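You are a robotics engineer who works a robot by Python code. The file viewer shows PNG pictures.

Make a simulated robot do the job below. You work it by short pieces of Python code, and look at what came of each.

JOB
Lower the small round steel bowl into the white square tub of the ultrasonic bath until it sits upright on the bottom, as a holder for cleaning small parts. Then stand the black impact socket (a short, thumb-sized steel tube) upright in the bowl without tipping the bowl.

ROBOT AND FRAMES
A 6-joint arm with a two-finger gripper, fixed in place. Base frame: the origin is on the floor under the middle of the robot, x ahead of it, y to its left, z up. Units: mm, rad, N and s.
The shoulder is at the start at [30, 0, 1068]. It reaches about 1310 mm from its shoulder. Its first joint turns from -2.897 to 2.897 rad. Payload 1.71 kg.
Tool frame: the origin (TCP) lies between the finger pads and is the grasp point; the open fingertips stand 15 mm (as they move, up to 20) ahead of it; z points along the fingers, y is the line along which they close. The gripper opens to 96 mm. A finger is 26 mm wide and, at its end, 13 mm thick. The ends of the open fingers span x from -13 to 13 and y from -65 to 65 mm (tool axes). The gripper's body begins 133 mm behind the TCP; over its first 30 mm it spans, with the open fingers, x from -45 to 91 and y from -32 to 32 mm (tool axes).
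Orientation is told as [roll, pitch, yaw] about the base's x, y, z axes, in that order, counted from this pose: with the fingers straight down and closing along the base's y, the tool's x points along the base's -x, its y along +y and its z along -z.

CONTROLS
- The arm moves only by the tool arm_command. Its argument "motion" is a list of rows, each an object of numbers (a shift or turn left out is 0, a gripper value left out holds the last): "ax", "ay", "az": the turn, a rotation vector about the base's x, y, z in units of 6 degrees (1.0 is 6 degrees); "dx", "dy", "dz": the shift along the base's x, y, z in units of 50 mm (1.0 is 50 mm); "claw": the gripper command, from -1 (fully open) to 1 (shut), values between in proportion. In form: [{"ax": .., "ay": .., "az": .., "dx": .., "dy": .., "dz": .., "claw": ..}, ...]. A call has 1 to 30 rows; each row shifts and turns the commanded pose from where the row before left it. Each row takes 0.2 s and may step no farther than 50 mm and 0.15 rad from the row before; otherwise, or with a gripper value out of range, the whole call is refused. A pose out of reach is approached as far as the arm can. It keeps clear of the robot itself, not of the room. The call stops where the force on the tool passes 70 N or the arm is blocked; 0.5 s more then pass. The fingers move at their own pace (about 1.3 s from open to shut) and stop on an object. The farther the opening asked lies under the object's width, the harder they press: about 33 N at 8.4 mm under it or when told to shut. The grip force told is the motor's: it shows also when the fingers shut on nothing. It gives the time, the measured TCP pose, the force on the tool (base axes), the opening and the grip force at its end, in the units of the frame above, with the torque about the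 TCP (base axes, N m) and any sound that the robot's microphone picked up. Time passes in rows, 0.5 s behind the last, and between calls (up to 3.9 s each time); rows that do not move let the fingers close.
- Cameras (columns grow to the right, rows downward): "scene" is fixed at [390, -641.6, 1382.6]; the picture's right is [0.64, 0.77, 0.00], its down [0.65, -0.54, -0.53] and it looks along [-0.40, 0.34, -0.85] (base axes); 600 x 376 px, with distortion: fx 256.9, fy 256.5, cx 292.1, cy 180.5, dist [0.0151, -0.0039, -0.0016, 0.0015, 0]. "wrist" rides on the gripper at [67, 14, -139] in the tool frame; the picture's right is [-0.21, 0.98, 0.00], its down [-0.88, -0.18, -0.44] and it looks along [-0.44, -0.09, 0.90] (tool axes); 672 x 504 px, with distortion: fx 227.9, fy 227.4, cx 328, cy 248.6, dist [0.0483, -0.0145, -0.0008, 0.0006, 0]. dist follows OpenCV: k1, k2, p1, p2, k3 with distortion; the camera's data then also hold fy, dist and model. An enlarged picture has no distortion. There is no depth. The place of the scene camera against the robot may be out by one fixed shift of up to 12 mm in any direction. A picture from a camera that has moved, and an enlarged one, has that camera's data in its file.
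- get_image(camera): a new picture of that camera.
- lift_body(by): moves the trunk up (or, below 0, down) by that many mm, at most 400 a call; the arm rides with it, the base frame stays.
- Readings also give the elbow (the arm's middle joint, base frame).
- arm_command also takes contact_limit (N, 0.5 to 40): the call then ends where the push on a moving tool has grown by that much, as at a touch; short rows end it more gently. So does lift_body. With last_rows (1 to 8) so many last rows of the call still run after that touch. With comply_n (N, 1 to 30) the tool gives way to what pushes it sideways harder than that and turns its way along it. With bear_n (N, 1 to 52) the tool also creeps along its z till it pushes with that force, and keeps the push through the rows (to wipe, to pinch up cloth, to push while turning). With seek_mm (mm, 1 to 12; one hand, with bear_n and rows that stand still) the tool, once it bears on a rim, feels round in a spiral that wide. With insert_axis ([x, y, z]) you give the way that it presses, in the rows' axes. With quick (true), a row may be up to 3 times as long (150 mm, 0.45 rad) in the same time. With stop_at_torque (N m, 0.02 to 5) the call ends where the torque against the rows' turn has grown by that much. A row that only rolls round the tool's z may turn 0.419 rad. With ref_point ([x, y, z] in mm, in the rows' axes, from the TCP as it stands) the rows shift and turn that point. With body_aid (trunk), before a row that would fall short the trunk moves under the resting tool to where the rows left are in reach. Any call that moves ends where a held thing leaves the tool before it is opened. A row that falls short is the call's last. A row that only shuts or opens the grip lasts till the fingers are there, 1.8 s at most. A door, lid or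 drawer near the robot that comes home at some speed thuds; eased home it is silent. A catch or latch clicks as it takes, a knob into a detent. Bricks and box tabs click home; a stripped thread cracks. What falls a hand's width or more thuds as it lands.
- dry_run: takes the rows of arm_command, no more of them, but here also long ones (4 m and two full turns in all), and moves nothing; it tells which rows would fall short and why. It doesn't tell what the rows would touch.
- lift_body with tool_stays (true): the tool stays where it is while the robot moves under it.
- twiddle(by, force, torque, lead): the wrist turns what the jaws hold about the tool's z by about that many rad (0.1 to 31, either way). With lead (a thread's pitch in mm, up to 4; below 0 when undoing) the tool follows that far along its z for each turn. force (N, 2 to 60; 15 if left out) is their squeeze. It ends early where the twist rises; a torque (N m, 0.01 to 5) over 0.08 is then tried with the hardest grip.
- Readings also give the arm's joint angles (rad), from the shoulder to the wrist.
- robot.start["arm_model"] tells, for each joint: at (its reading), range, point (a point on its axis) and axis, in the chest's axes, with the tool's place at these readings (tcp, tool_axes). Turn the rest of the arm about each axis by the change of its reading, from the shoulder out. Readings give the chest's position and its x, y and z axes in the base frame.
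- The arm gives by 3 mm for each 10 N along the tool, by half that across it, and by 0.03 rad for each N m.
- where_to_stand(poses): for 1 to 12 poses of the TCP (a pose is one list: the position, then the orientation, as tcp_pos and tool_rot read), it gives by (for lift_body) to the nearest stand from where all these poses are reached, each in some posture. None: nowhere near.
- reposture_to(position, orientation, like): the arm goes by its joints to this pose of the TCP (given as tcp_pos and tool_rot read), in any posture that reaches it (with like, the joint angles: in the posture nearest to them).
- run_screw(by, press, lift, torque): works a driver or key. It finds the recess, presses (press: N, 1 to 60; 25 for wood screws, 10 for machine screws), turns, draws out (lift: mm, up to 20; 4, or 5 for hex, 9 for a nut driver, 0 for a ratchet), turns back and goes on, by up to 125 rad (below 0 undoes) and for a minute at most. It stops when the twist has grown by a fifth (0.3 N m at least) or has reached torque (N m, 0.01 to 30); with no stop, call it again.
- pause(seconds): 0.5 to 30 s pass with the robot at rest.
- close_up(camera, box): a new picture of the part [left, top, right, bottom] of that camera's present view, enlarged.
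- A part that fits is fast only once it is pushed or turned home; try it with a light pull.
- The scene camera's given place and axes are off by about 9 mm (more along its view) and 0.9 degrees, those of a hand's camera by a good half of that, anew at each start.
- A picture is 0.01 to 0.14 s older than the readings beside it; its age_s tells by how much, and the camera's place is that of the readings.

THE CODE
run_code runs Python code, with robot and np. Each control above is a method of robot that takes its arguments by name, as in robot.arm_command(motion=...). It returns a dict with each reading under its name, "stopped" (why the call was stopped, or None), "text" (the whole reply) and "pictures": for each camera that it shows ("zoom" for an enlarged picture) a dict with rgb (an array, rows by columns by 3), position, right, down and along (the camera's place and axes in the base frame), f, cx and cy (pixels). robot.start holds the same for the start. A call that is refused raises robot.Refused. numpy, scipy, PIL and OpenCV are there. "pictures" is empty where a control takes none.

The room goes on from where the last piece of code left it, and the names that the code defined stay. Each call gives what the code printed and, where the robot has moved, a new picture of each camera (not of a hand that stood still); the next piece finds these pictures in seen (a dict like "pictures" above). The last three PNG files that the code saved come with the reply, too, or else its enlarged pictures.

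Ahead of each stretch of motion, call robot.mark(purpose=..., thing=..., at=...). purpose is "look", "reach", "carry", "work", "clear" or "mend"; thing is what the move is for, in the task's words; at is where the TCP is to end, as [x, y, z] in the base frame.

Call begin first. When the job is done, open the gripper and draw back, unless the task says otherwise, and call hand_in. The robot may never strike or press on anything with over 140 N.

Request:
begin()

```text
The code runs in /workdir/runs/start0.
clock: 0.0
tcp_pos: [62.3, -539.1, 1077.3]
tool_rot: [-0.002, 0.002, -0.001]
force: [-0.7, -0.3, -0.5]
ft_torque: [0.01, 0.01, 0.0]
grip_width: 96.0
grasp_force: 0.0
joint angles: [1.55, 0.086, 0.0, 2.107, 0.014, 1.569, -1.55]
elbow: [30.9, -46.5, 1563.4]
trunk travel left (down, up): [-235.0, 155.0]
chest position: [16.4, 0.4, 1067.6]
chest axes: [[0.9999, 0.0002, -0.0155], [-0.0002, 1.0, 0.0], [0.0155, 0.0, 0.9999]]
at 0 s; pictures: scene, wrist
```

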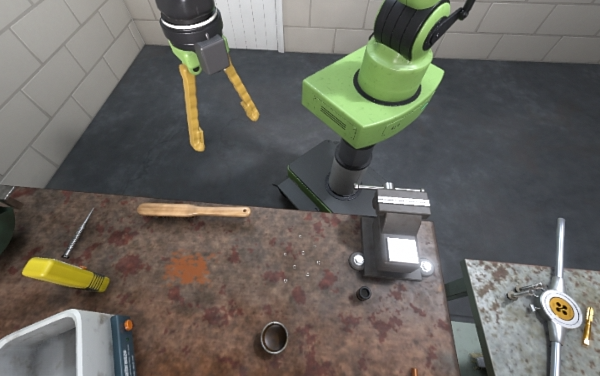

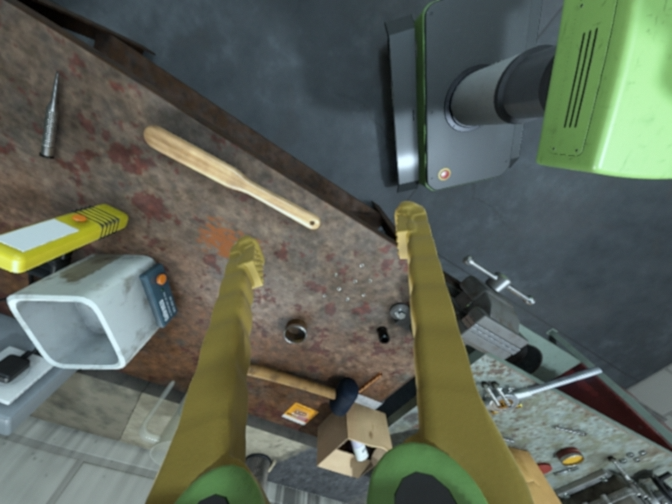

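```python
import pprint
s=robot.start
for k,v in s.items():
    if k!='pictures': print(k,':',v)
for c,p in s['pictures'].items():
    print(c,{k:v for k,v in p.items() if k!='rgb'})
from PIL import Image
z1=robot.close_up(camera='scene',box=[240,270,400,370])
z2=robot.close_up(camera='wrist',box=[270,290,410,370])
z3=robot.close_up(camera='wrist',box=[0,230,200,390])
for z in (z1,z2,z3):
    p=z['pictures']['zoom']; print(p['rgb'].shape,{k:v for k,v in p.items() if k!='rgb'})
```

```text
stopped : None
text : clock: 0.0
tcp_pos: [62.3, -539.1, 1077.3]
tool_rot: [-0.002, 0.002, -0.001]
force: [-0.7, -0.3, -0.5]
ft_torque: [0.01, 0.01, 0.0]
grip_width: 96.0
grasp_force: 0.0
joint angles: [1.55, 0.086, 0.0, 2.107, 0.014, 1.569, -1.55]
elbow: [30.9, -46.5, 1563.4]
trunk travel left (down, up): [-235.0, 155.0]
chest position: [16.4, 0.4, 1067.6]
chest axes: [[0.9999, 0.0002, -0.0155], [-0.0002, 1.0, 0.0], [0.0155, 0.0, 0.9999]]
clock : 0.0
tcp_pos : [62.3, -539.1, 1077.3]
tool_rot : [-0.002, 0.002, -0.001]
force : [-0.7, -0.3, -0.5]
ft_torque : [0.01, 0.01, 0.0]
grip_width : 96.0
grasp_force : 0.0
joint angles : [1.55, 0.086, 0.0, 2.107, 0.014, 1.569, -1.55]
elbow : [30.9, -46.5, 1563.4]
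trunk travel left (down, up) : [-235.0, 155.0]
chest position : [16.4, 0.4, 1067.6]
chest axes : [[0.9999, 0.0002, -0.0155], [-0.0002, 1.0, 0.0], [0.0155, 0.0, 0.9999]]
arm_model : {'at': [1.54933, 0.08622, 0.0, 2.10609, 0.01396, 1.56853, -1.54915], 'range': [[-2.86234, 2.86234], [-0.90757, 1.46608], [0.0, 0.0], [0.48869, 2.9147], [-2.86234, 2.86234], [-2.00713, 2.00713], [-3.00197, 3.00197]], 'point': [[16.2, 0.0, -177.3], [13.5, 0.1, 0.6], [11.4, -12.8, 149.8], [6.7, -42.9, 497.9], [18.9, -439.2, 263.1], [21.0, -539.2, 263.1], [23.0, -539.3, 198.1]], 'axis': [[0.0155, 0.0, -0.9999], [0.0, 0.0, 0.0], [0.0, 0.0, 0.0], [0.0, 0.0, 0.0], [0.0215, -0.9998, 0.0004], [0.9993, 0.0215, 0.0294], [0.0295, -0.002, -0.9996]], 'slides': [False, False, False, False, False, False, False], 'tcp': [28.5, -539.7, 11.2], 'tool_axes': [[-0.9996, 0.0, -0.0295], [0.0001, 1.0, -0.002], [0.0295, -0.002, -0.9996]]}
scene {'position': array([ 390. , -641.6, 1382.6]), 'right': array([0.6403, 0.7681, 0.    ]), 'down': array([ 0.6535, -0.5448, -0.5255]), 'along': array([-0.4036,  0.3365, -0.8508]), 'f': 256.9, 'cx': 292.1, 'cy': 180.5, 'fy': 256.5, 'dist': array([ 0.0151, -0.0039, -0.0016,  0.0015,  0.    ]), 'model': 'radial', 'age_s': 0.108}
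wrist {'position': array([  -6.6, -524.9, 1216.1]), 'right': array([ 0.2061,  0.9786, -0.0026]), 'down': array([ 0.8769, -0.1834,  0.4444]), 'along': array([ 0.4345, -0.0938, -0.8958]), 'f': 227.9, 'cx': 328.0, 'cy': 248.6, 'fy': 227.4, 'dist': array([ 0.0483, -0.0145, -0.0008,  0.0006,  0.    ]), 'model': 'radial', 'age_s': 0.094}
(377, 600, 3) {'position': array([ 390. , -641.6, 1382.6]), 'right': array([0.6403, 0.7681, 0.    ]), 'down': array([ 0.6535, -0.5448, -0.5255]), 'along': array([-0.4036,  0.3365, -0.8508]), 'f': 966.7, 'cx': 196.0, 'cy': -335.8, 'age_s': 0.108}
(506, 672, 3) {'position': array([  -6.6, -524.9, 1216.1]), 'right': array([ 0.2061,  0.9786, -0.0026]), 'down': array([ 0.8769, -0.1834,  0.4444]), 'along': array([ 0.4345, -0.0938, -0.8958]), 'f': 1100.6, 'cx': 278.9, 'cy': -137.4, 'age_s': 0.094}
(506, 672, 3) {'position': array([  -6.6, -524.9, 1216.1]), 'right': array([ 0.2061,  0.9786, -0.0026]), 'down': array([ 0.8769, -0.1834,  0.4444]), 'along': array([ 0.4345, -0.0938, -0.8958]), 'f': 734.7, 'cx': 1050.7, 'cy': 59.1, 'age_s': 0.094}
at 0 s; pictures: 002_zoom.png, 003_zoom.png, 004_zoom.png
```

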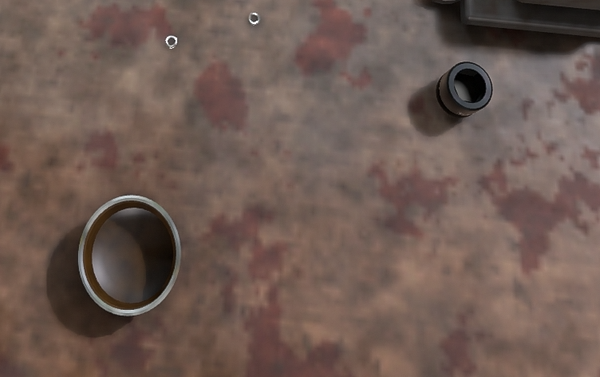

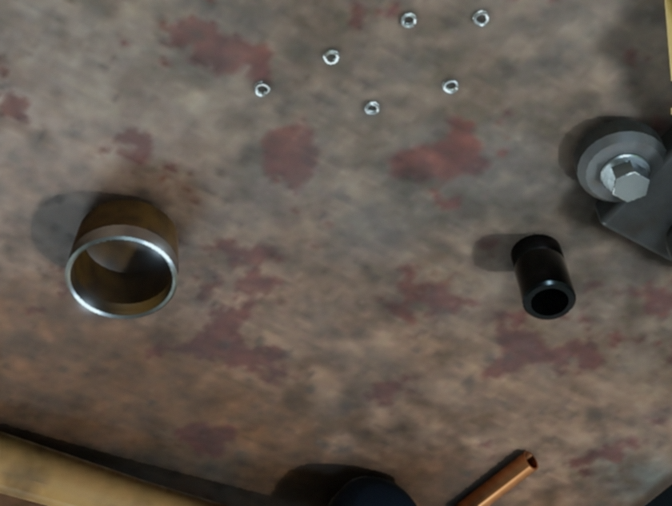

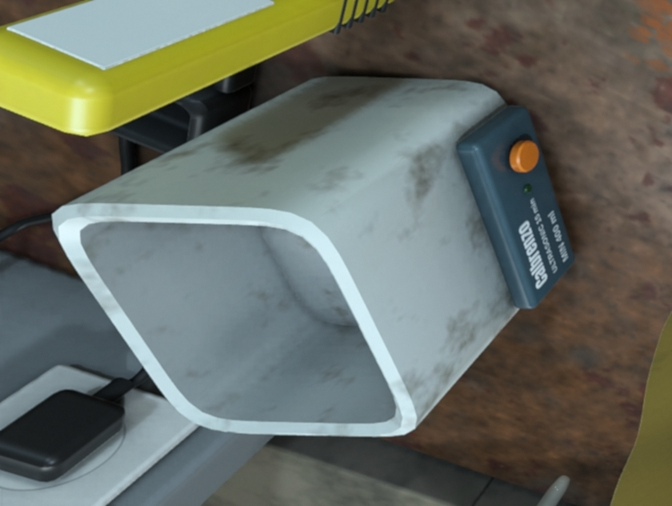

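```python
import cv2
def ray(p,u,v):
    if 'dist' in p and p['dist'] is not None:
        K=np.array([[p['f'],0,p['cx']],[0,p.get('fy',p['f']),p['cy']],[0,0,1]])
        x,y=cv2.undistortPoints(np.array([[[u,v]]],float),K,np.array(p['dist']))[0,0]
    else:
        x,y=(u-p['cx'])/p['f'],(v-p['cy'])/p.get('fy',p['f'])
    d=x*p['right']+y*p['down']+p['along']
    return np.array(p['position']),d/np.linalg.norm(d)
def tri(*obs):
    A=np.zeros((3,3));b=np.zeros(3);R=[]
    for p,u,v in obs:
        o,d=ray(p,u,v);M=np.eye(3)-np.outer(d,d);A+=M;b+=M@o;R.append((o,M))
    X=np.linalg.solve(A,b)
    return X.round(1),[round(float(np.linalg.norm(M@(X-o))),1) for o,M in R]
def onz(p,u,v,z):
    o,d=ray(p,u,v);return o+d*(z-o[2])/d[2]
def proj(p,X):
    X=np.atleast_2d(X)-p['position']
    c=np.stack([X@p['right'],X@p['down'],X@p['along']],1)
    K=np.array([[p['f'],0,p['cx']],[0,p.get('fy',p['f']),p['cy']],[0,0,1]])
    return cv2.projectPoints(c,np.zeros(3),np.zeros(3),K,np.array(p.get('dist',np.zeros(5))))[0][:,0]
a=z1['pictures']['zoom'];b=z2['pictures']['zoom'];c=z3['pictures']['zoom']
S0=s['pictures']['scene'];W0=s['pictures']['wrist']
print('bowl rim',tri((a,130,255.5),(b,121.5,277.5)))
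print('socket top',tri((a,470,86),(b,549,300)))
print('nut',tri((a,171,41),(b,262,89)),tri((a,254,18),(b,372,107)))
print('spat hole',tri((S0,245,211.5),(W0,313,223)))
print('button',tri((S0,128.5,325),(W0,161.5,279)))
z4=robot.close_up(camera='scene',box=[0,276,160,376]); d=z4['pictures']['zoom']
z5=robot.close_up(camera='scene',box=[245,315,305,360]); e=z5['pictures']['zoom']
z6=robot.close_up(camera='wrist',box=[265,308,325,353]); f=z6['pictures']['zoom']
```

```text
bowl rim (array([ 366. , -670.7,  849.4]), [7.1, 7.1])
socket top (array([ 421. , -486. ,  847.4]), [1.2, 1.2])
nut (array([ 299.5, -591.7,  816.4]), [6.3, 6.3]) (array([ 320.4, -546.5,  815. ]), [4.7, 4.7])
spat hole (array([ 124.5, -572.1,  839.1]), [8.1, 8.1])
button (array([ 173.9, -867.7,  848.7]), [14.4, 14.4])
at 0 s; pictures: 005_zoom.png, 006_zoom.png, 007_zoom.png
```

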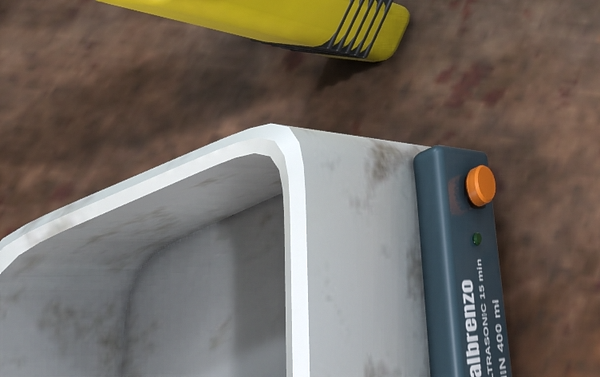

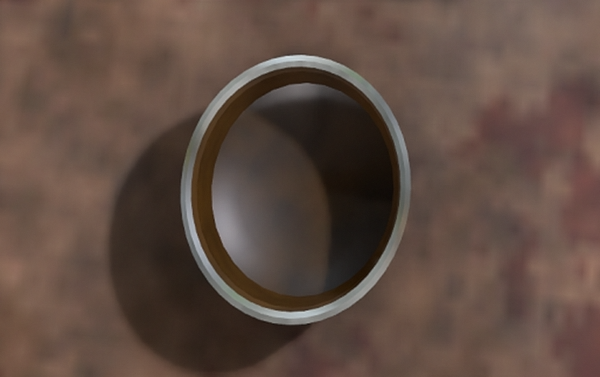

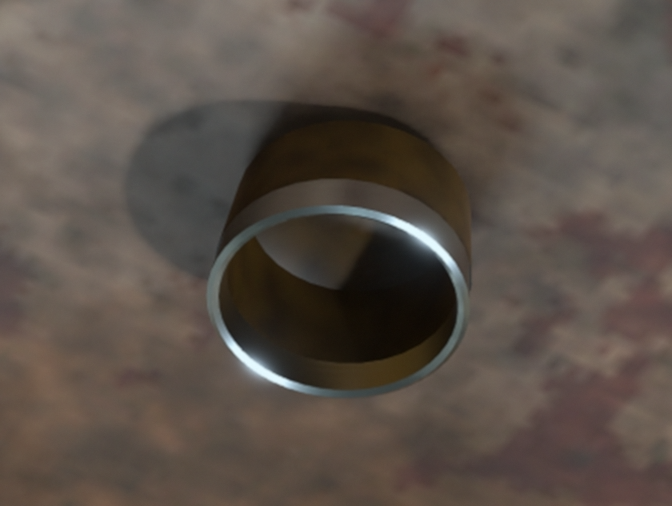

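```python
g=robot.close_up(camera='scene',box=[260,220,380,295])['pictures']['zoom']
h=robot.close_up(camera='wrist',box=[310,250,420,332])['pictures']['zoom']
i_=robot.close_up(camera='scene',box=[0,180,180,293])['pictures']['zoom']
```

```text
at 0 s; pictures: 008_zoom.png, 009_zoom.png, 010_zoom.png
```

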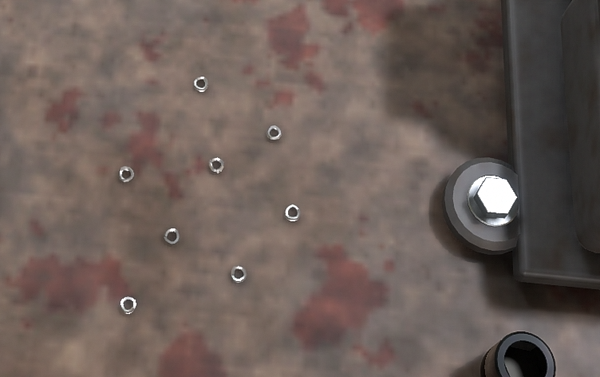

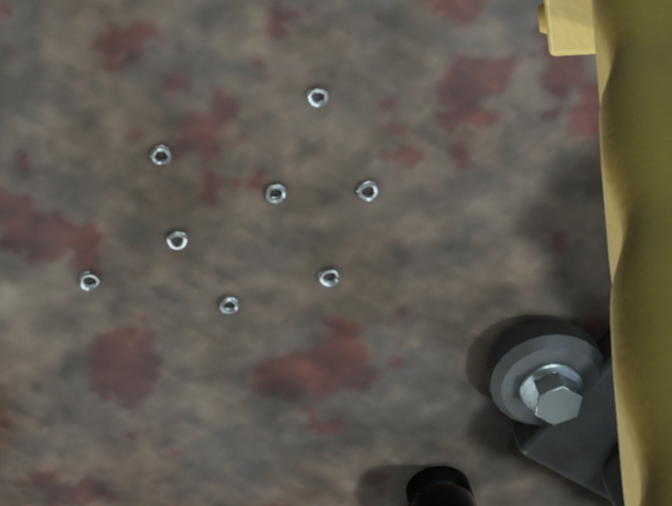

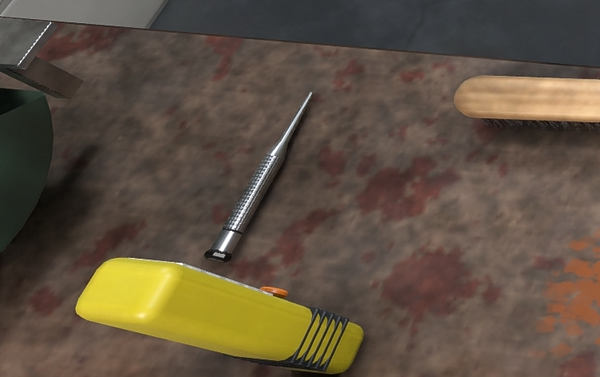

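```python
j_=robot.close_up(camera='wrist',box=[0,50,330,297])['pictures']['zoom']
k_=robot.close_up(camera='wrist',box=[0,250,330,497])['pictures']['zoom']
l_=robot.close_up(camera='scene',box=[130,0,330,160])['pictures']['zoom']
```

```text
at 0 s; pictures: 011_zoom.png, 012_zoom.png, 013_zoom.png
```

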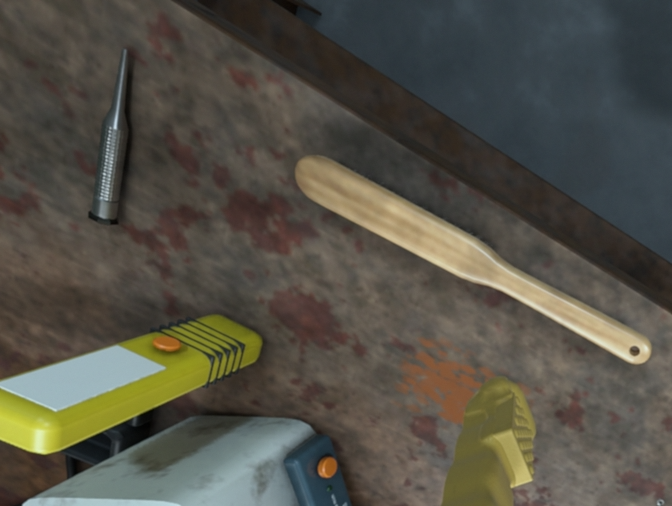

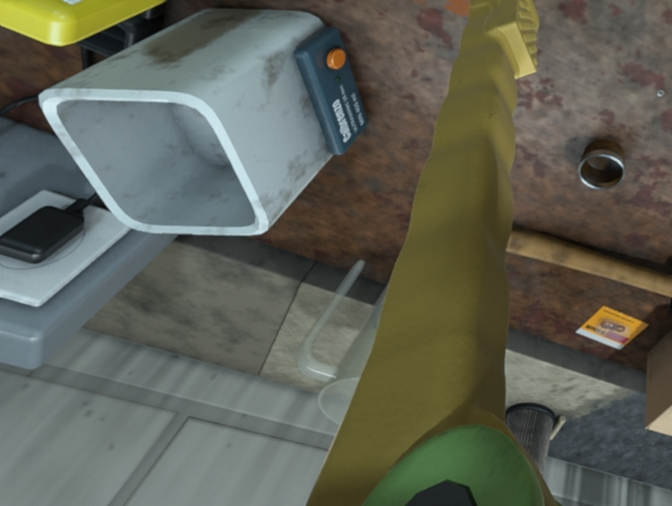

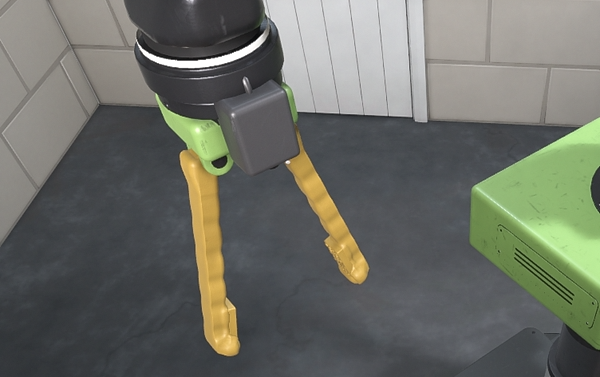

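```python
from scipy.optimize import least_squares
from scipy.spatial.transform import Rotation as Rot
def toolR(rpy): return Rot.from_euler('xyz',rpy).as_matrix()@np.diag([-1.,1,-1])
R0=toolR(s['tool_rot']);T0=np.array(s['tcp_pos'])
for p in (W0,b,c,f,h,j_,k_): p['cam']='w';p['R']=R0
for p in (S0,a,d,e,g,i_,l_): p['cam']='s'
def corr(p,x):
    q=dict(p)
    if p['cam']=='s':
        dR=Rot.from_rotvec(x[3:6]).as_matrix();q['position']=p['position']+x[0:3]
    else:
        dR=Rot.from_rotvec(p['R']@x[9:12]).as_matrix();q['position']=p['position']+p['R']@x[6:9]
    for k in ('right','down','along'): q[k]=dR@p[k]
    return q
F={}
ng=[(200.5,83.5),(274,132),(216.5,164),(126,173.5),(292,212),(171.5,235.5),(238,273.5),(128,304)]
nh=[(317.5,97),(367.5,190.5),(275.5,193),(160.5,154.5),(329,277.5),(177,240.5),(229,305.5),(89.5,281)]
for n in range(8): F['nut%d'%n]=[(g,*ng[n]),(h,*nh[n])]
F['bolt']=[(g,496,195),(h,558.5,405.5)]
F['bowl']=[(e,295.5,189.5),(f,338.5,301.5)]
F['sock']=[(a,470,86),(b,549,300)]
F['hole']=[(S0,245,211.5),(j_,634,351)]
F['btn']=[(d,483.5,184),(c,522.5,156.5)]
F['led']=[(d,476.5,239),(c,527,188.5)]
F['punch']=[(i_,310.5,93.5),(j_,126,49)]
F['lampbtn']=[(i_,274,290),(j_,166,343)]
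F['tubc']=[(d,282,124.5),(c,303,216)]
def bundle(F,flat=(),known={},verbose=True):
    names=list(F)
    X0=np.array([tri(*F[n])[0] for n in names])
    def res(v):
        x=v[:12];X=v[12:].reshape(-1,3);r=[x[0:3]/8,x[3:6]/0.0095,x[6:9]/3,x[9:12]/0.0055]
        for n,P in zip(names,X):
            for p,u,vv in F[n]:
                q=corr(p,x);o,dd=ray(q,u,vv);w=(P-o)/np.linalg.norm(P-o)
                r.append((w-dd)/0.0015)
        z=np.array([X[names.index(n)][2] for n in flat]); 
        if len(z): r.append((z-z.mean())/0.5)
        for n,(P,obs) in known.items():
            for p,u,vv in obs:
                q=corr(p,x);o,dd=ray(q,u,vv);w=(P-o)/np.linalg.norm(P-o)
                r.append((w-dd)/0.008)
        return np.concatenate(r)
    sol=least_squares(res,np.r_[np.zeros(12),X0.ravel()],loss='soft_l1',f_scale=2,x_scale='jac')
    x=sol.x[:12];X=sol.x[12:].reshape(-1,3)
    C=np.linalg.inv(sol.jac.T@sol.jac);sd=np.sqrt(np.diag(C))[12:].reshape(-1,3)
    if verbose:
        print('cost',sol.cost,x.round(4))
        for n,P,ss in zip(names,X,sd): print(n,P.round(1),ss.round(1),tri(*[(corr(p,x),u,v) for p,u,v in F[n]])[1])
    return x,dict(zip(names,X))
np.set_printoptions(suppress=True)
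x,X=bundle(F,flat=['nut%d'%n for n in range(8)])
for sy in (-1,1):
    P=T0+R0@np.array([0,sy*58,15]); print(proj(corr(l_,x),P),proj(l_,P),proj(corr(W0,x),P),proj(W0,P))
zb=X['bowl'][2]
for p,pts in ((e,[(181,195),(410,184),(300,55),(291,324)]),(f,[(207,300),(470,303),(340,205),(338,398)])):
    Q=[onz(corr(p,x),*uv,zb) for uv in pts];print(np.linalg.norm(Q[0]-Q[1]),np.linalg.norm(Q[2]-Q[3]))
zt=X['tubc'][2]
for uv in [(53,214),(303,216),(414,430),(200,426),(81,228),(298,232),(398,418),(208,415)]:
    print(uv,onz(corr(c,x),*uv,zt).round(1))
```

```text
cost 7.90639150720422 [-9.9407 -5.053  26.2684 -0.0056  0.0057  0.0129 -1.2147  0.6871  2.0241
 -0.0028  0.0022  0.0022]
nut0 [ 230.  -507.2  829.2] [ 6.6  3.8 11.2] [0.0, 0.0]
nut1 [ 268.8 -496.1  829.2] [ 7.5  3.9 11.2] [0.2, 0.2]
nut2 [ 263.4 -525.9  829.2] [ 7.4  3.7 11.2] [0.1, 0.1]
nut3 [ 240.9 -560.1  829.2] [ 6.8  3.7 11.2] [0.1, 0.1]
nut4 [ 301.  -513.7  829.3] [ 8.3  3.8 11.2] [0.1, 0.1]
nut5 [ 275.2 -561.4  829.3] [ 7.6  3.8 11.2] [0.1, 0.1]
nut6 [ 305.7 -549.1  829.3] [ 8.4  3.8 11.2] [0.2, 0.2]
nut7 [ 285.5 -593.7  829.3] [ 7.9  4.  11.2] [0.1, 0.1]
bolt [ 353.7 -445.9  850.5] [ 9.5  4.6 10.6] [0.1, 0.1]
bowl [ 354.5 -673.1  855.2] [ 9.5  5.3 10.7] [0.3, 0.3]
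sock [ 407.  -487.8  856.5] [10.8  4.2 10.5] [0.0, 0.0]
hole [ 112.4 -576.1  865. ] [ 4.2  3.6 10.4] [0.2, 0.2]
btn [ 165.  -873.6  856.3] [ 5.4  9.9 10.8] [0.8, 0.8]
led [ 186.4 -884.2  855.7] [ 5.9 10.2 10.8] [0.1, 0.1]
punch [-149.3 -857.2  832. ] [ 6.5 10.  12.1] [0.3, 0.3]
lampbtn [  27.6 -890.3  897.3] [ 3.9 10.3  9.7] [0.1, 0.1]
tubc [ 127.3 -891.5  952.8] [ 4.6 10.1  8.2] [0.1, 0.1]
[[227.26788209 350.98278185]] [[191.54831391 322.65907531]] [[251.88059453 256.42073058]] [[254.35160492 255.51316337]]
[[359.11709893 277.61020256]] [[331.81444062 247.66873517]] [[407.97619539 226.26546724]] [[408.51163237 226.22434823]]
50.025455117602256 50.18695179778945
50.26240951134066 50.67809775582132
(53, 214) [ 103.4 -998.9  952.8]
(303, 216) [ 127.4 -891.4  952.8]
(414, 430) [ 264.  -925.3  952.8]
(200, 426) [  237.8 -1033.6   952.8]
(81, 228) [ 112.6 -992.9  952.8]
(298, 232) [ 134.8 -899.4  952.8]
(398, 418) [ 253.9 -928.   952.8]
(208, 415) [  231.3 -1023.5   952.8]
at 0 s; pictures: none, as the robot has not moved
```

```python
known={'fl':(T0+R0@np.array([0,-57,15]),[(l_,229,353)]),'fr':(T0+R0@np.array([0,57,15]),[(l_,359,280)])}
x,X=bundle(F,flat=['nut%d'%n for n in range(8)],known=known)
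m1=robot.close_up(camera='wrist',box=[358,316,408,354])['pictures']['zoom'];m1['cam']='w';m1['R']=R0
m2=robot.close_up(camera='scene',box=[340,280,386,309])['pictures']['zoom'];m2['cam']='s'
m3=robot.close_up(camera='scene',box=[175,90,275,155])['pictures']['zoom'];m3['cam']='s'
```

```text
cost 7.956413577313613 [-12.2028  -4.5252  25.4878  -0.0051   0.0061   0.0127  -1.0713   0.7886
   1.6459  -0.0027   0.0023   0.0022]
nut0 [ 228.4 -507.2  831.9] [4.2 2.9 7.5] [0.1, 0.1]
nut1 [ 267.  -496.2  831.9] [4.8 3.1 7.5] [0.2, 0.2]
nut2 [ 261.7 -525.8  831.9] [4.7 2.9 7.5] [0.1, 0.1]
nut3 [ 239.2 -559.8  831.9] [4.4 2.8 7.5] [0.1, 0.1]
nut4 [ 299.  -513.6  831.9] [5.3 3.  7.5] [0.1, 0.1]
nut5 [ 273.3 -561.1  831.9] [4.9 2.9 7.5] [0.1, 0.1]
nut6 [ 303.7 -548.9  831.9] [5.4 2.9 7.5] [0.2, 0.2]
nut7 [ 283.6 -593.2  831.9] [5.1 3.  7.5] [0.1, 0.1]
bolt [ 351.4 -446.3  853. ] [6.2 3.7 7.3] [0.1, 0.1]
bowl [ 352.2 -672.2  857.8] [6.2 3.8 7.3] [0.3, 0.3]
sock [ 404.4 -487.9  859. ] [7.1 3.4 7.3] [0.0, 0.0]
hole [ 111.6 -575.7  867.5] [3.1 2.6 6.8] [0.2, 0.2]
btn [ 163.9 -871.4  858.8] [3.9 7.  7.3] [0.8, 0.8]
led [ 185.1 -881.9  858.3] [4.1 7.2 7.4] [0.1, 0.1]
punch [-148.6 -855.1  834.8] [6.1 7.2 8.4] [0.3, 0.3]
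lampbtn [  27.2 -888.   899.6] [3.6 7.3 6.5] [0.1, 0.1]
tubc [ 126.4 -889.3  954.8] [3.6 7.1 5.5] [0.1, 0.1]
at 0 s; pictures: 014_zoom.png, 015_zoom.png, 016_zoom.png
```

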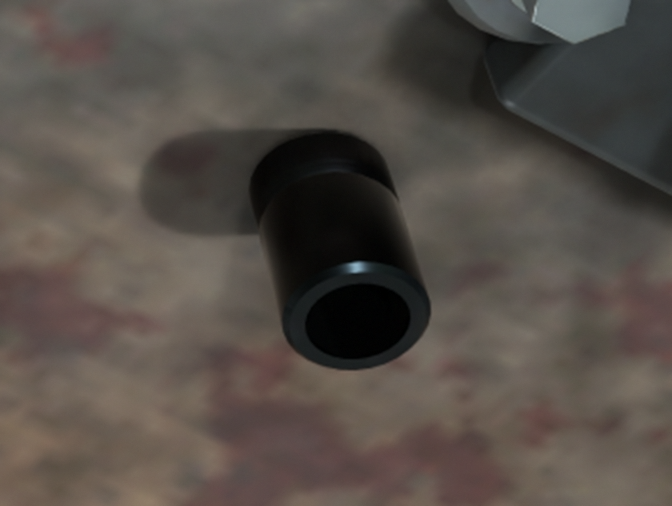

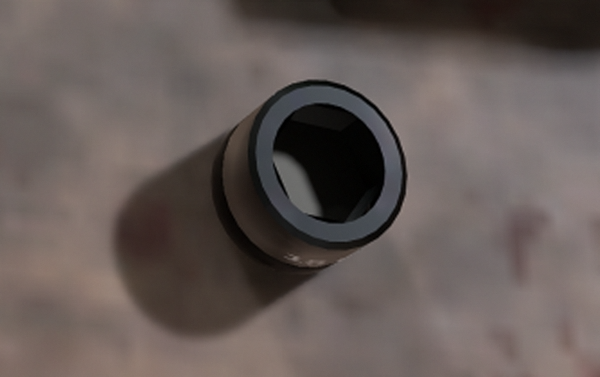

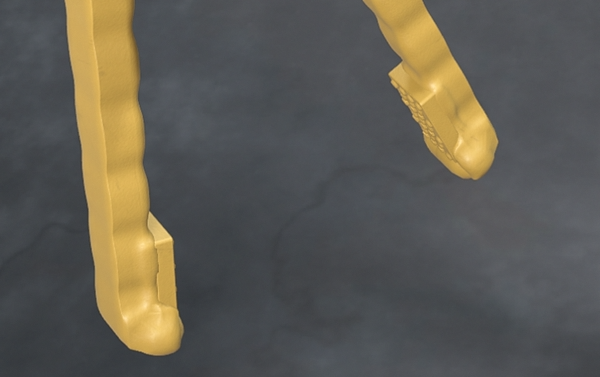

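```python
def circ(cx,cy,z,r,n=90):
    t=np.linspace(0,2*np.pi,n);return np.c_[cx+r*np.cos(t),cy+r*np.sin(t),np.full(n,z)]
def draw(p,curves,name=None,gain=1.0,xx=None):
    im=(255*(p['rgb']/255.)**(1/gain)).astype(np.uint8).copy();q=corr(p,x if xx is None else xx)
    cols=[(255,0,0),(0,255,0),(0,160,255),(255,255,0),(255,0,255)]
    for n,C in enumerate(curves):
        uv=proj(q,C);cv2.polylines(im,[(uv*16).astype(np.int32)],False,cols[n%5],1,cv2.LINE_AA,4)
    if name: Image.fromarray(im).save(name)
    return im
sx,sy,sz=X['sock'];bx,by,bz=X['bowl']
cs=[circ(sx,sy,sz,10.3),circ(sx,sy,sz-29,10.8)]
cb=[circ(bx,by,bz,25),circ(bx,by,bz-28,19),circ(bx,by,bz-8,25)]
i1=np.hstack([draw(m1,cs,gain=1.6),draw(f,cb,gain=1.6)]);i2=np.hstack([draw(m2,cs,gain=1.6),draw(e,cb,gain=1.6)])
Image.fromarray(i1).save('o1.png');Image.fromarray(i2).save('o2.png')
```

```text
at 0 s; pictures: o1.png, o2.png
```

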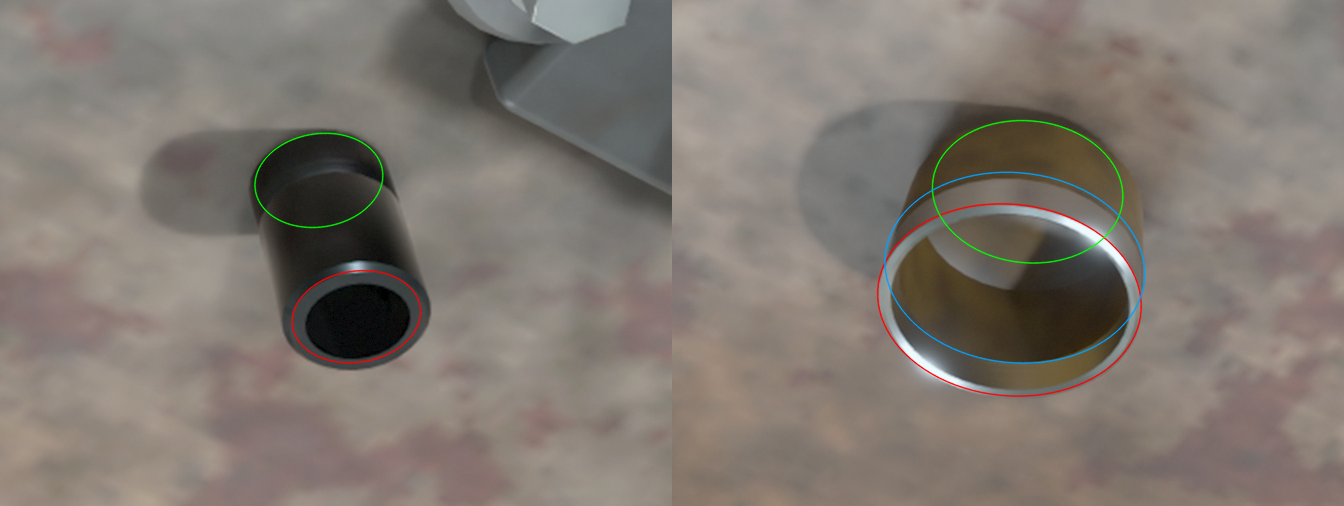

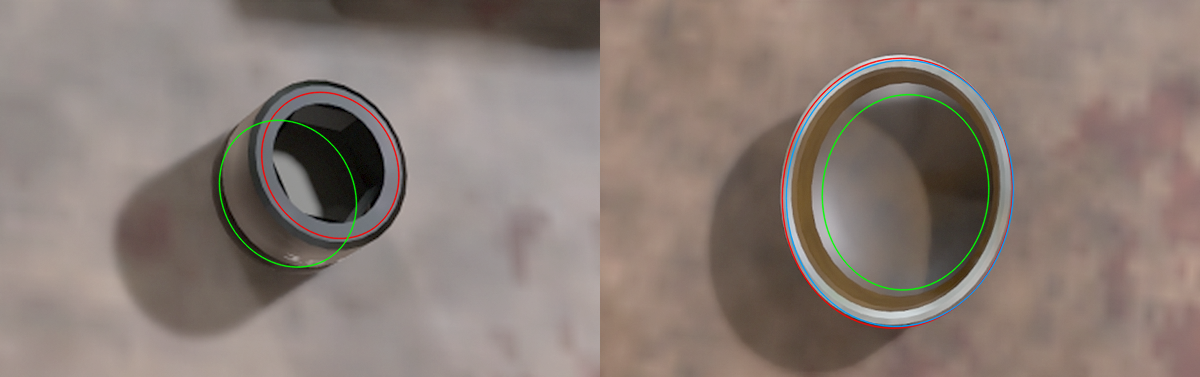

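```python
n1=robot.close_up(camera='wrist',box=[200,228,300,303])['pictures']['zoom'];n1['cam']='w';n1['R']=R0
n2=robot.close_up(camera='wrist',box=[360,192,460,267])['pictures']['zoom'];n2['cam']='w';n2['R']=R0
n3=robot.close_up(camera='scene',box=[175,120,225,156])['pictures']['zoom'];n3['cam']='s'
n4=robot.close_up(camera='scene',box=[225,92,275,128])['pictures']['zoom'];n4['cam']='s'
Image.fromarray(np.hstack([n1['rgb'],n2['rgb']])).save('o1.png');print(n3['rgb'].shape,n4['rgb'].shape)
Image.fromarray(np.hstack([n3['rgb'][:430],n4['rgb'][:430]])).save('o2.png')
```

```text
(377, 600, 3) (377, 600, 3)
at 0 s; pictures: o1.png, o2.png
```

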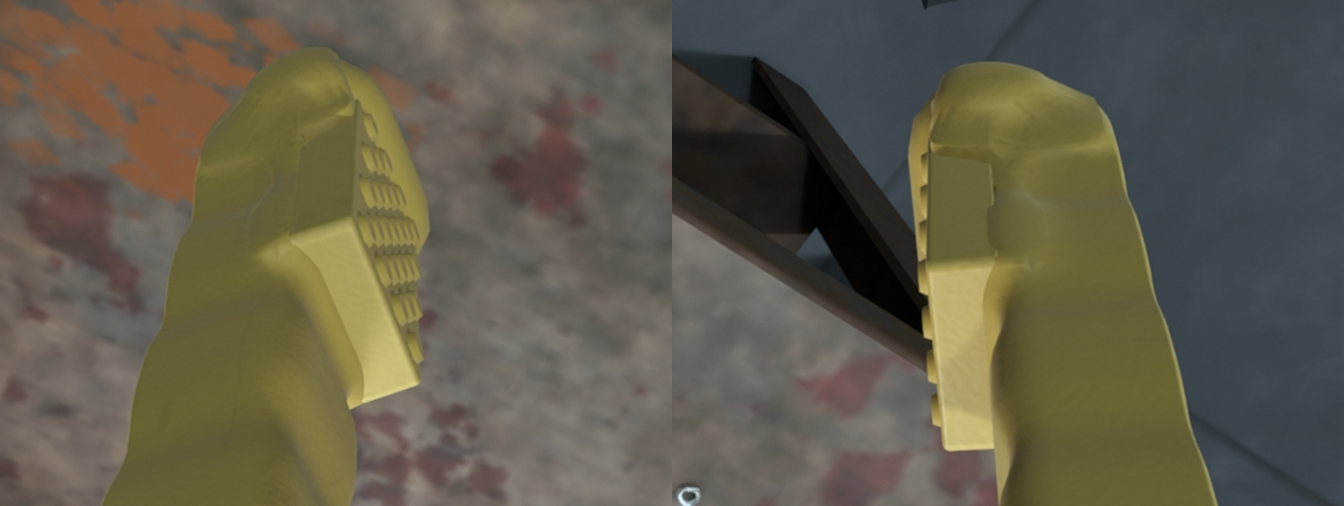

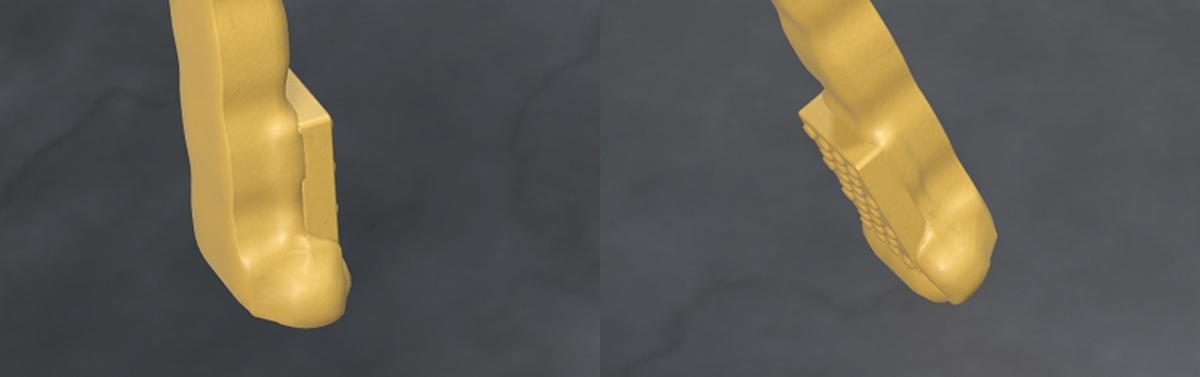

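```python
st=s
def claw(w): return float(np.clip(1-2*w/96,-1,1))
def mkrows(pts,yaw=None,w0=None,w1=None,step=35,n=None,start=None,blend=40,rpy=None):
    st_=st if start is None else start
    P=[np.array(st_['tcp_pos'],float)]+[np.array(p,float) for p in pts]
    Q=[P[0]]
    for k in range(1,len(P)-1):
        u=P[k]-P[k-1];v=P[k+1]-P[k];r=min(blend,np.linalg.norm(u)/2,np.linalg.norm(v)/2)
        A=P[k]-u/np.linalg.norm(u)*r;B=P[k]+v/np.linalg.norm(v)*r
        Q+=[(1-t)**2*A+2*t*(1-t)*P[k]+t*t*B for t in np.linspace(0,1,12)]
    Q=np.array(Q+[P[-1]]);L=np.r_[0,np.cumsum(np.linalg.norm(np.diff(Q,axis=0),axis=1)+1e-9)]
    rv=np.zeros(3)
    if yaw is not None: rpy=[0,0,yaw]
    if rpy is not None: rv=(Rot.from_euler('xyz',rpy)*Rot.from_euler('xyz',st_['tool_rot']).inv()).as_rotvec()
    if n is None: n=int(max(2,np.ceil(1.25*max(L[-1]/step,np.linalg.norm(rv)/0.14))))
    t=np.linspace(0,1,n+1);u=0.5*t+0.5*(3*t*t-2*t**3)
    W=np.stack([np.interp(u*L[-1],L,Q[:,k]) for k in range(3)],1);rows=[]
    for k in range(n):
        dp=(W[k+1]-W[k])/50;dr=rv*(u[k+1]-u[k])/np.radians(6)
        r=dict(dx=dp[0],dy=dp[1],dz=dp[2],ax=dr[0],ay=dr[1],az=dr[2])
        if w1 is not None: r['claw']=claw(w1 if w0 is None else w0+(w1-w0)*u[k+1])
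        rows.append({k_:float(v_) for k_,v_ in r.items()})
    return rows
def go(rows,**kw):
    global st
    st=robot.arm_command(motion=rows,**kw);print(st['text']);return st
def tag(p,cam):
    p['cam']=cam[0]
    if cam[0]=='w': p['R']=toolR(st['tool_rot']);p['T']=np.array(st['tcp_pos'])
    return p
def zoom(cam,box): return tag(robot.close_up(camera=cam,box=[int(v) for v in box])['pictures']['zoom'],cam)
def full(cam): return tag(robot.get_image(camera=cam)['pictures'][cam],cam)
YAW=np.radians(-103.7)
rows=mkrows([[352,-672,925]],yaw=YAW,w1=74)
print(len(rows),robot.dry_run(motion=rows)['text'])
print(robot.where_to_stand(poses=[[352,-672,850,0,0,YAW],[182,-960,850,0,0,YAW],[182,-960,1020,0,0,YAW],[404,-488,870,0,0,YAW]])['text'])
```

```text
17 every row is in reach
by: 0.0
at 0 s; pictures: scene, wrist
```

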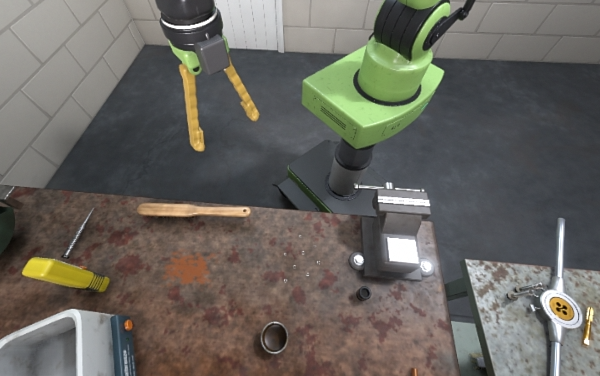

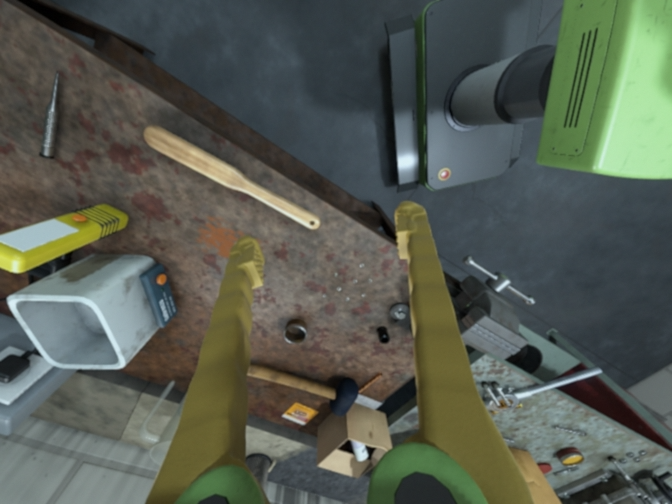

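```python
robot.mark(purpose='reach',thing='small round steel bowl',at=[352,-672,925])
go(rows)
W1=full('wrist');S1=full('scene')
for n in X: print(n,proj(corr(W1,x),X[n]).round(0))
uv=proj(corr(W1,x),X['bowl'])[0]
b1=zoom('wrist',[uv[0]-60,uv[1]-45,uv[0]+60,uv[1]+45])
```

```text
clock: 4.5
tcp_pos: [350.4, -672.1, 925.0]
tool_rot: [-0.005, 0.001, -1.809]
force: [-0.8, -0.4, 0.1]
ft_torque: [0.02, 0.01, 0.05]
grip_width: 74.0
grasp_force: 0.0
joint angles: [1.147, 0.606, 0.0, 2.267, 0.009, 1.567, 0.661]
elbow: [144.9, -255.5, 1479.4]
joints allow a turn about the tool's z of: [2.269, -3.665]
trunk travel left (down, up): [-235.0, 155.0]
chest position: [16.5, 0.4, 1067.6]
chest axes: [[0.9999, 0.0001, -0.0156], [-0.0001, 1.0, 0.0001], [0.0156, -0.0001, 0.9999]]
nut0 [[106.  91.]]
nut1 [[131.  50.]]
nut2 [[154.  96.]]
nut3 [[164. 150.]]
nut4 [[179.  54.]]
nut5 [[195. 133.]]
nut6 [[214. 101.]]
nut7 [[227. 163.]]
bolt [[ 155. -138.]]
bowl [[329. 215.]]
sock [[ 271. -120.]]
hole [[ 40. 234.]]
btn [[269. 392.]]
led [[286. 392.]]
punch [[110. 424.]]
lampbtn [[183. 457.]]
tubc [[227. 502.]]
at 4 s; pictures: scene, wrist, 027_zoom.png
```

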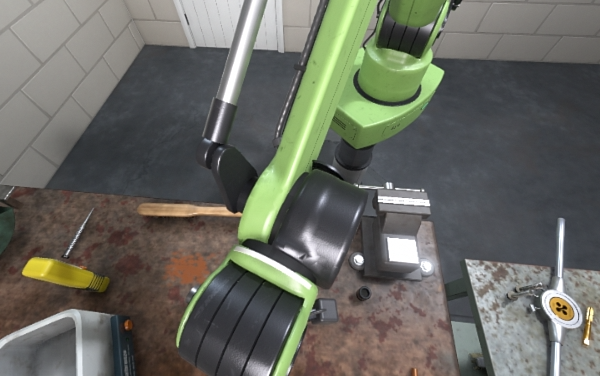

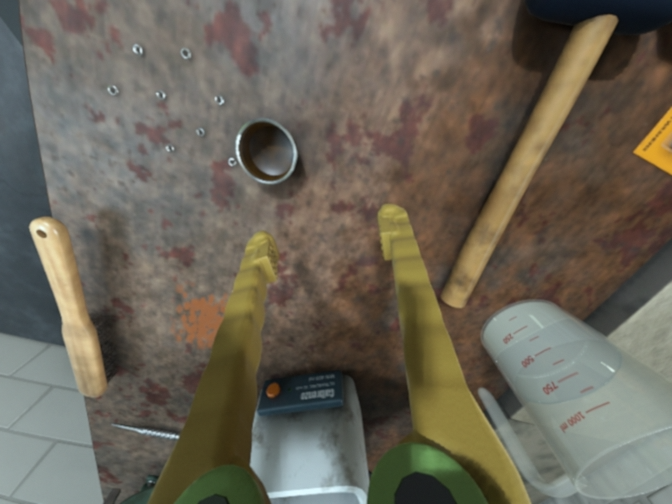

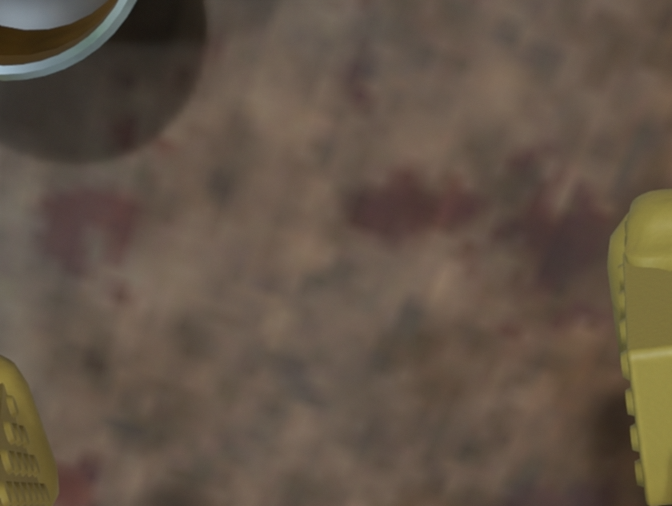

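```python
b1=zoom('wrist',[206,107,326,197])
b2=zoom('wrist',[80,30,270,172])
b3=zoom('wrist',[220,365,405,504])
```

```text
at 4 s; pictures: 029_zoom.png, 030_zoom.png, 031_zoom.png
```

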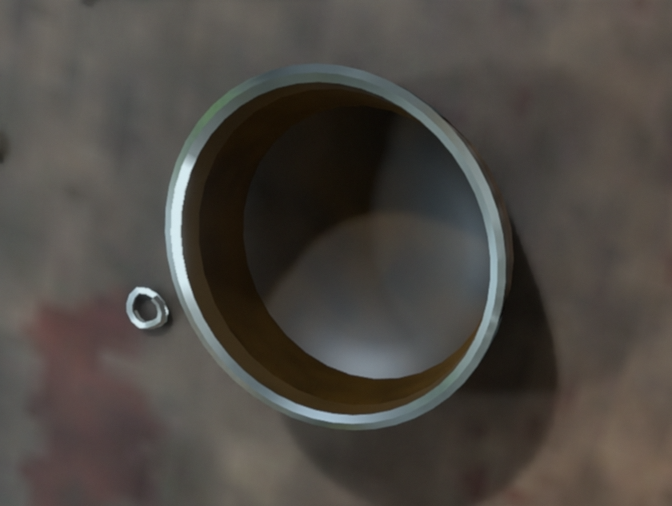

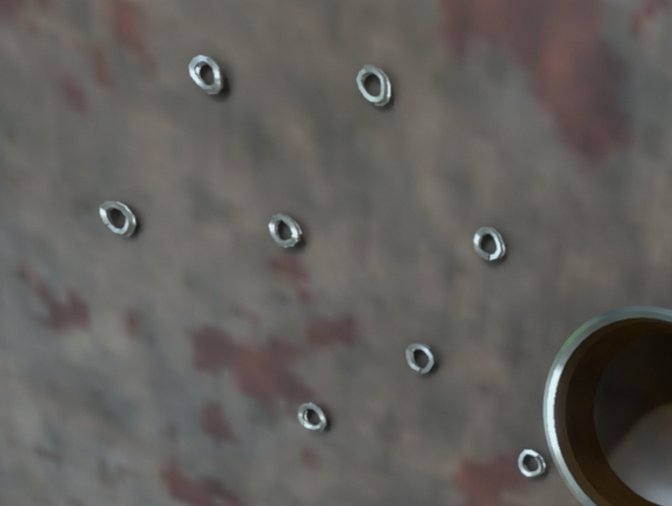

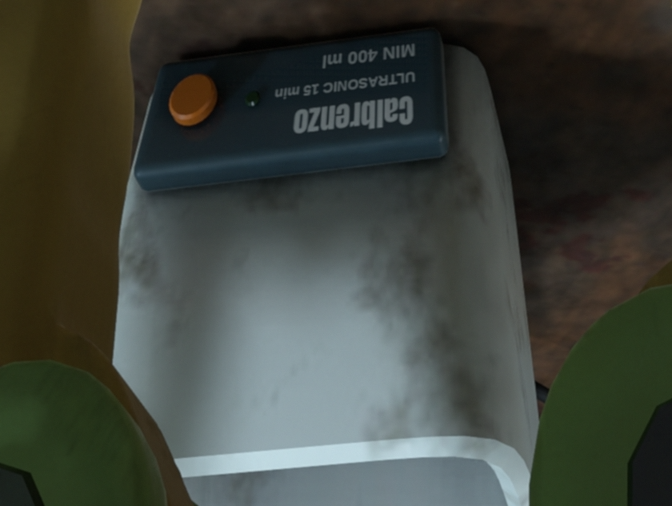

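```python
nb=[(118,218),(205,74.5),(284.5,230),(312,416),(373,85),(419,357.5),(489,243),(531,462.5)]
for n in range(8): F['nut%d'%n].append((b2,*nb[n]))
F['btn'].append((b3,191.5,102));F['led'].append((b3,252.5,99));F['hole'].append((W1,42,233.5));F['punch'].append((W1,112,425.5))
x,X=bundle(F,flat=['nut%d'%n for n in range(8)],known=known)
def fitcirc(p,pts,z,xx=None):
    q=corr(p,x if xx is None else xx);P=np.array([onz(q,u,v,z) for u,v in pts])[:,:2]
    sol=least_squares(lambda v:np.linalg.norm(P-v[:2],axis=1)-v[2],np.r_[P.mean(0),20]);return sol.x.round(2),sol.fun.std().round(2)
zb=X['bowl'][2]
print('old',fitcirc(e,[(181,195),(410,184),(300,55),(291,324)],zb),fitcirc(f,[(207,300),(470,303),(340,205),(338,398)],zb))
rim=[(165,225),(320,64),(507,265),(355,430),(205,113),(440,113),(470,375),(220,362)]
for z in (zb-5,zb,zb+5): print(z,fitcirc(b1,rim,z))
(bx,by,br),_=fitcirc(b1,rim,zb)
draw(b1,[circ(bx,by,zb,br),circ(bx,by,zb,br-2.6),circ(bx,by,zb-25.5,20)],'o1.png',1.4);
```

```text
cost 12.666443906246123 [-7.3932 -6.0844 25.8961 -0.0047  0.0097  0.0155 -3.4676 -1.4984  0.333
 -0.0064  0.0082  0.0024]
nut0 [ 230.  -508.1  829.2] [1.2 1.2 2.9] [0.1, 0.1, 0.1]
nut1 [ 268.5 -497.   829.3] [1.2 1.3 2.9] [0.3, 0.1, 0.2]
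nut2 [ 263.5 -526.8  829.1] [1.1 1.1 2.9] [0.2, 0.1, 0.1]
nut3 [ 241.1 -560.9  829.1] [0.9 0.9 2.9] [0.1, 0.1, 0.1]
nut4 [ 300.8 -514.4  829.3] [1.2 1.3 3. ] [0.0, 0.0, 0.1]
nut5 [ 275.  -562.1  829.3] [1. 1. 3.] [0.1, 0.0, 0.1]
nut6 [ 305.6 -549.8  829.2] [1.1 1.2 3. ] [0.2, 0.1, 0.1]
nut7 [ 285.5 -594.5  829.2] [0.9 0.9 3. ] [0.1, 0.0, 0.1]
bolt [ 353.4 -446.8  850.7] [1.8 1.7 3.3] [0.0, 0.0]
bowl [ 354.8 -673.9  854.1] [1.2 1.2 3.3] [0.1, 0.1]
sock [ 406.9 -488.5  856.2] [1.8 1.8 3.4] [0.2, 0.2]
hole [ 112.3 -576.8  867.2] [0.9 0.8 2.8] [0.7, 0.3, 0.6]
btn [ 165.5 -875.5  854.8] [1.  1.1 3. ] [0.7, 0.7, 0.2]
led [ 186.9 -886.1  853.7] [1.1 1.1 3. ] [0.4, 0.2, 0.3]
punch [-150. -860.  832.] [1.8 2.  3.4] [0.3, 0.9, 1.0]
lampbtn [  27.9 -892.3  896.7] [1.2 1.8 3.3] [0.1, 0.1]
tubc [ 128.1 -893.4  952.1] [1.2 1.6 3.1] [0.2, 0.2]
old (array([ 354.21, -673.62,   25.1 ]), np.float64(0.03)) (array([ 355.39, -673.92,   25.15]), np.float64(0.01))
849.1044101220873 (array([ 324.2 , -602.66,   25.84]), np.float64(0.14))
854.1044101220873 (array([ 325.44, -602.92,   25.23]), np.float64(0.14))
859.1044101220873 (array([ 326.69, -603.19,   24.63]), np.float64(0.13))
at 4 s; pictures: o1.png
```

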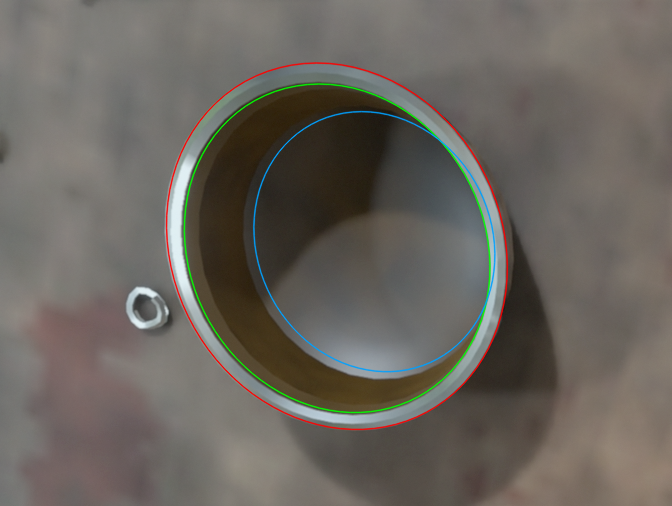

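```python
robot.mark(purpose='reach',thing='small round steel bowl',at=[325.5,-603,855])
go(mkrows([[325.5,-603,900],[325.5,-603,884]],yaw=YAW,step=25))
W2=full('wrist')
uv=proj(corr(W2,x),[bx,by,zb])[0];print(uv)
c1=zoom('wrist',[uv[0]-90,uv[1]-60,uv[0]+90,uv[1]+75])
c2=zoom('wrist',[100,80,300,230])
draw(c1,[circ(bx,by,zb,br),circ(bx,by,zb,br-2.6)],'o1.png',1.2)
draw(c2,[circ(*X['nut%d'%n],1) for n in range(8)],'o2.png',1.2)
print([proj(corr(c2,x),X['nut%d'%n]).round(1) for n in range(8)])
```

```text
clock: 6.0
tcp_pos: [325.0, -603.5, 885.7]
tool_rot: [0.003, -0.005, -1.807]
force: [0.4, -0.7, 0.9]
ft_torque: [-0.03, 0.03, 0.01]
grip_width: 74.0
grasp_force: 0.1
joint angles: [1.14, 0.555, 0.0, 2.433, 0.012, 1.559, 0.668]
elbow: [139.5, -236.3, 1495.4]
joints allow a turn about the tool's z of: [2.269, -3.665]
trunk travel left (down, up): [-235.0, 155.0]
chest position: [16.5, 0.6, 1067.6]
chest axes: [[0.9999, 0.0, -0.0155], [0.0, 1.0, -0.0001], [0.0155, 0.0001, 0.9999]]
[328.76323855 226.48492854]
[array([[220.5, 276.7]]), array([[320.8, 147.3]]), array([[387.5, 287.1]]), array([[399.5, 452.7]]), array([[489.9, 156.8]]), array([[512.4, 400.4]]), array([[592.4, 298.4]]), array([[614.5, 492.5]])]
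at 6 s; pictures: scene, wrist, o1.png, o2.png
```

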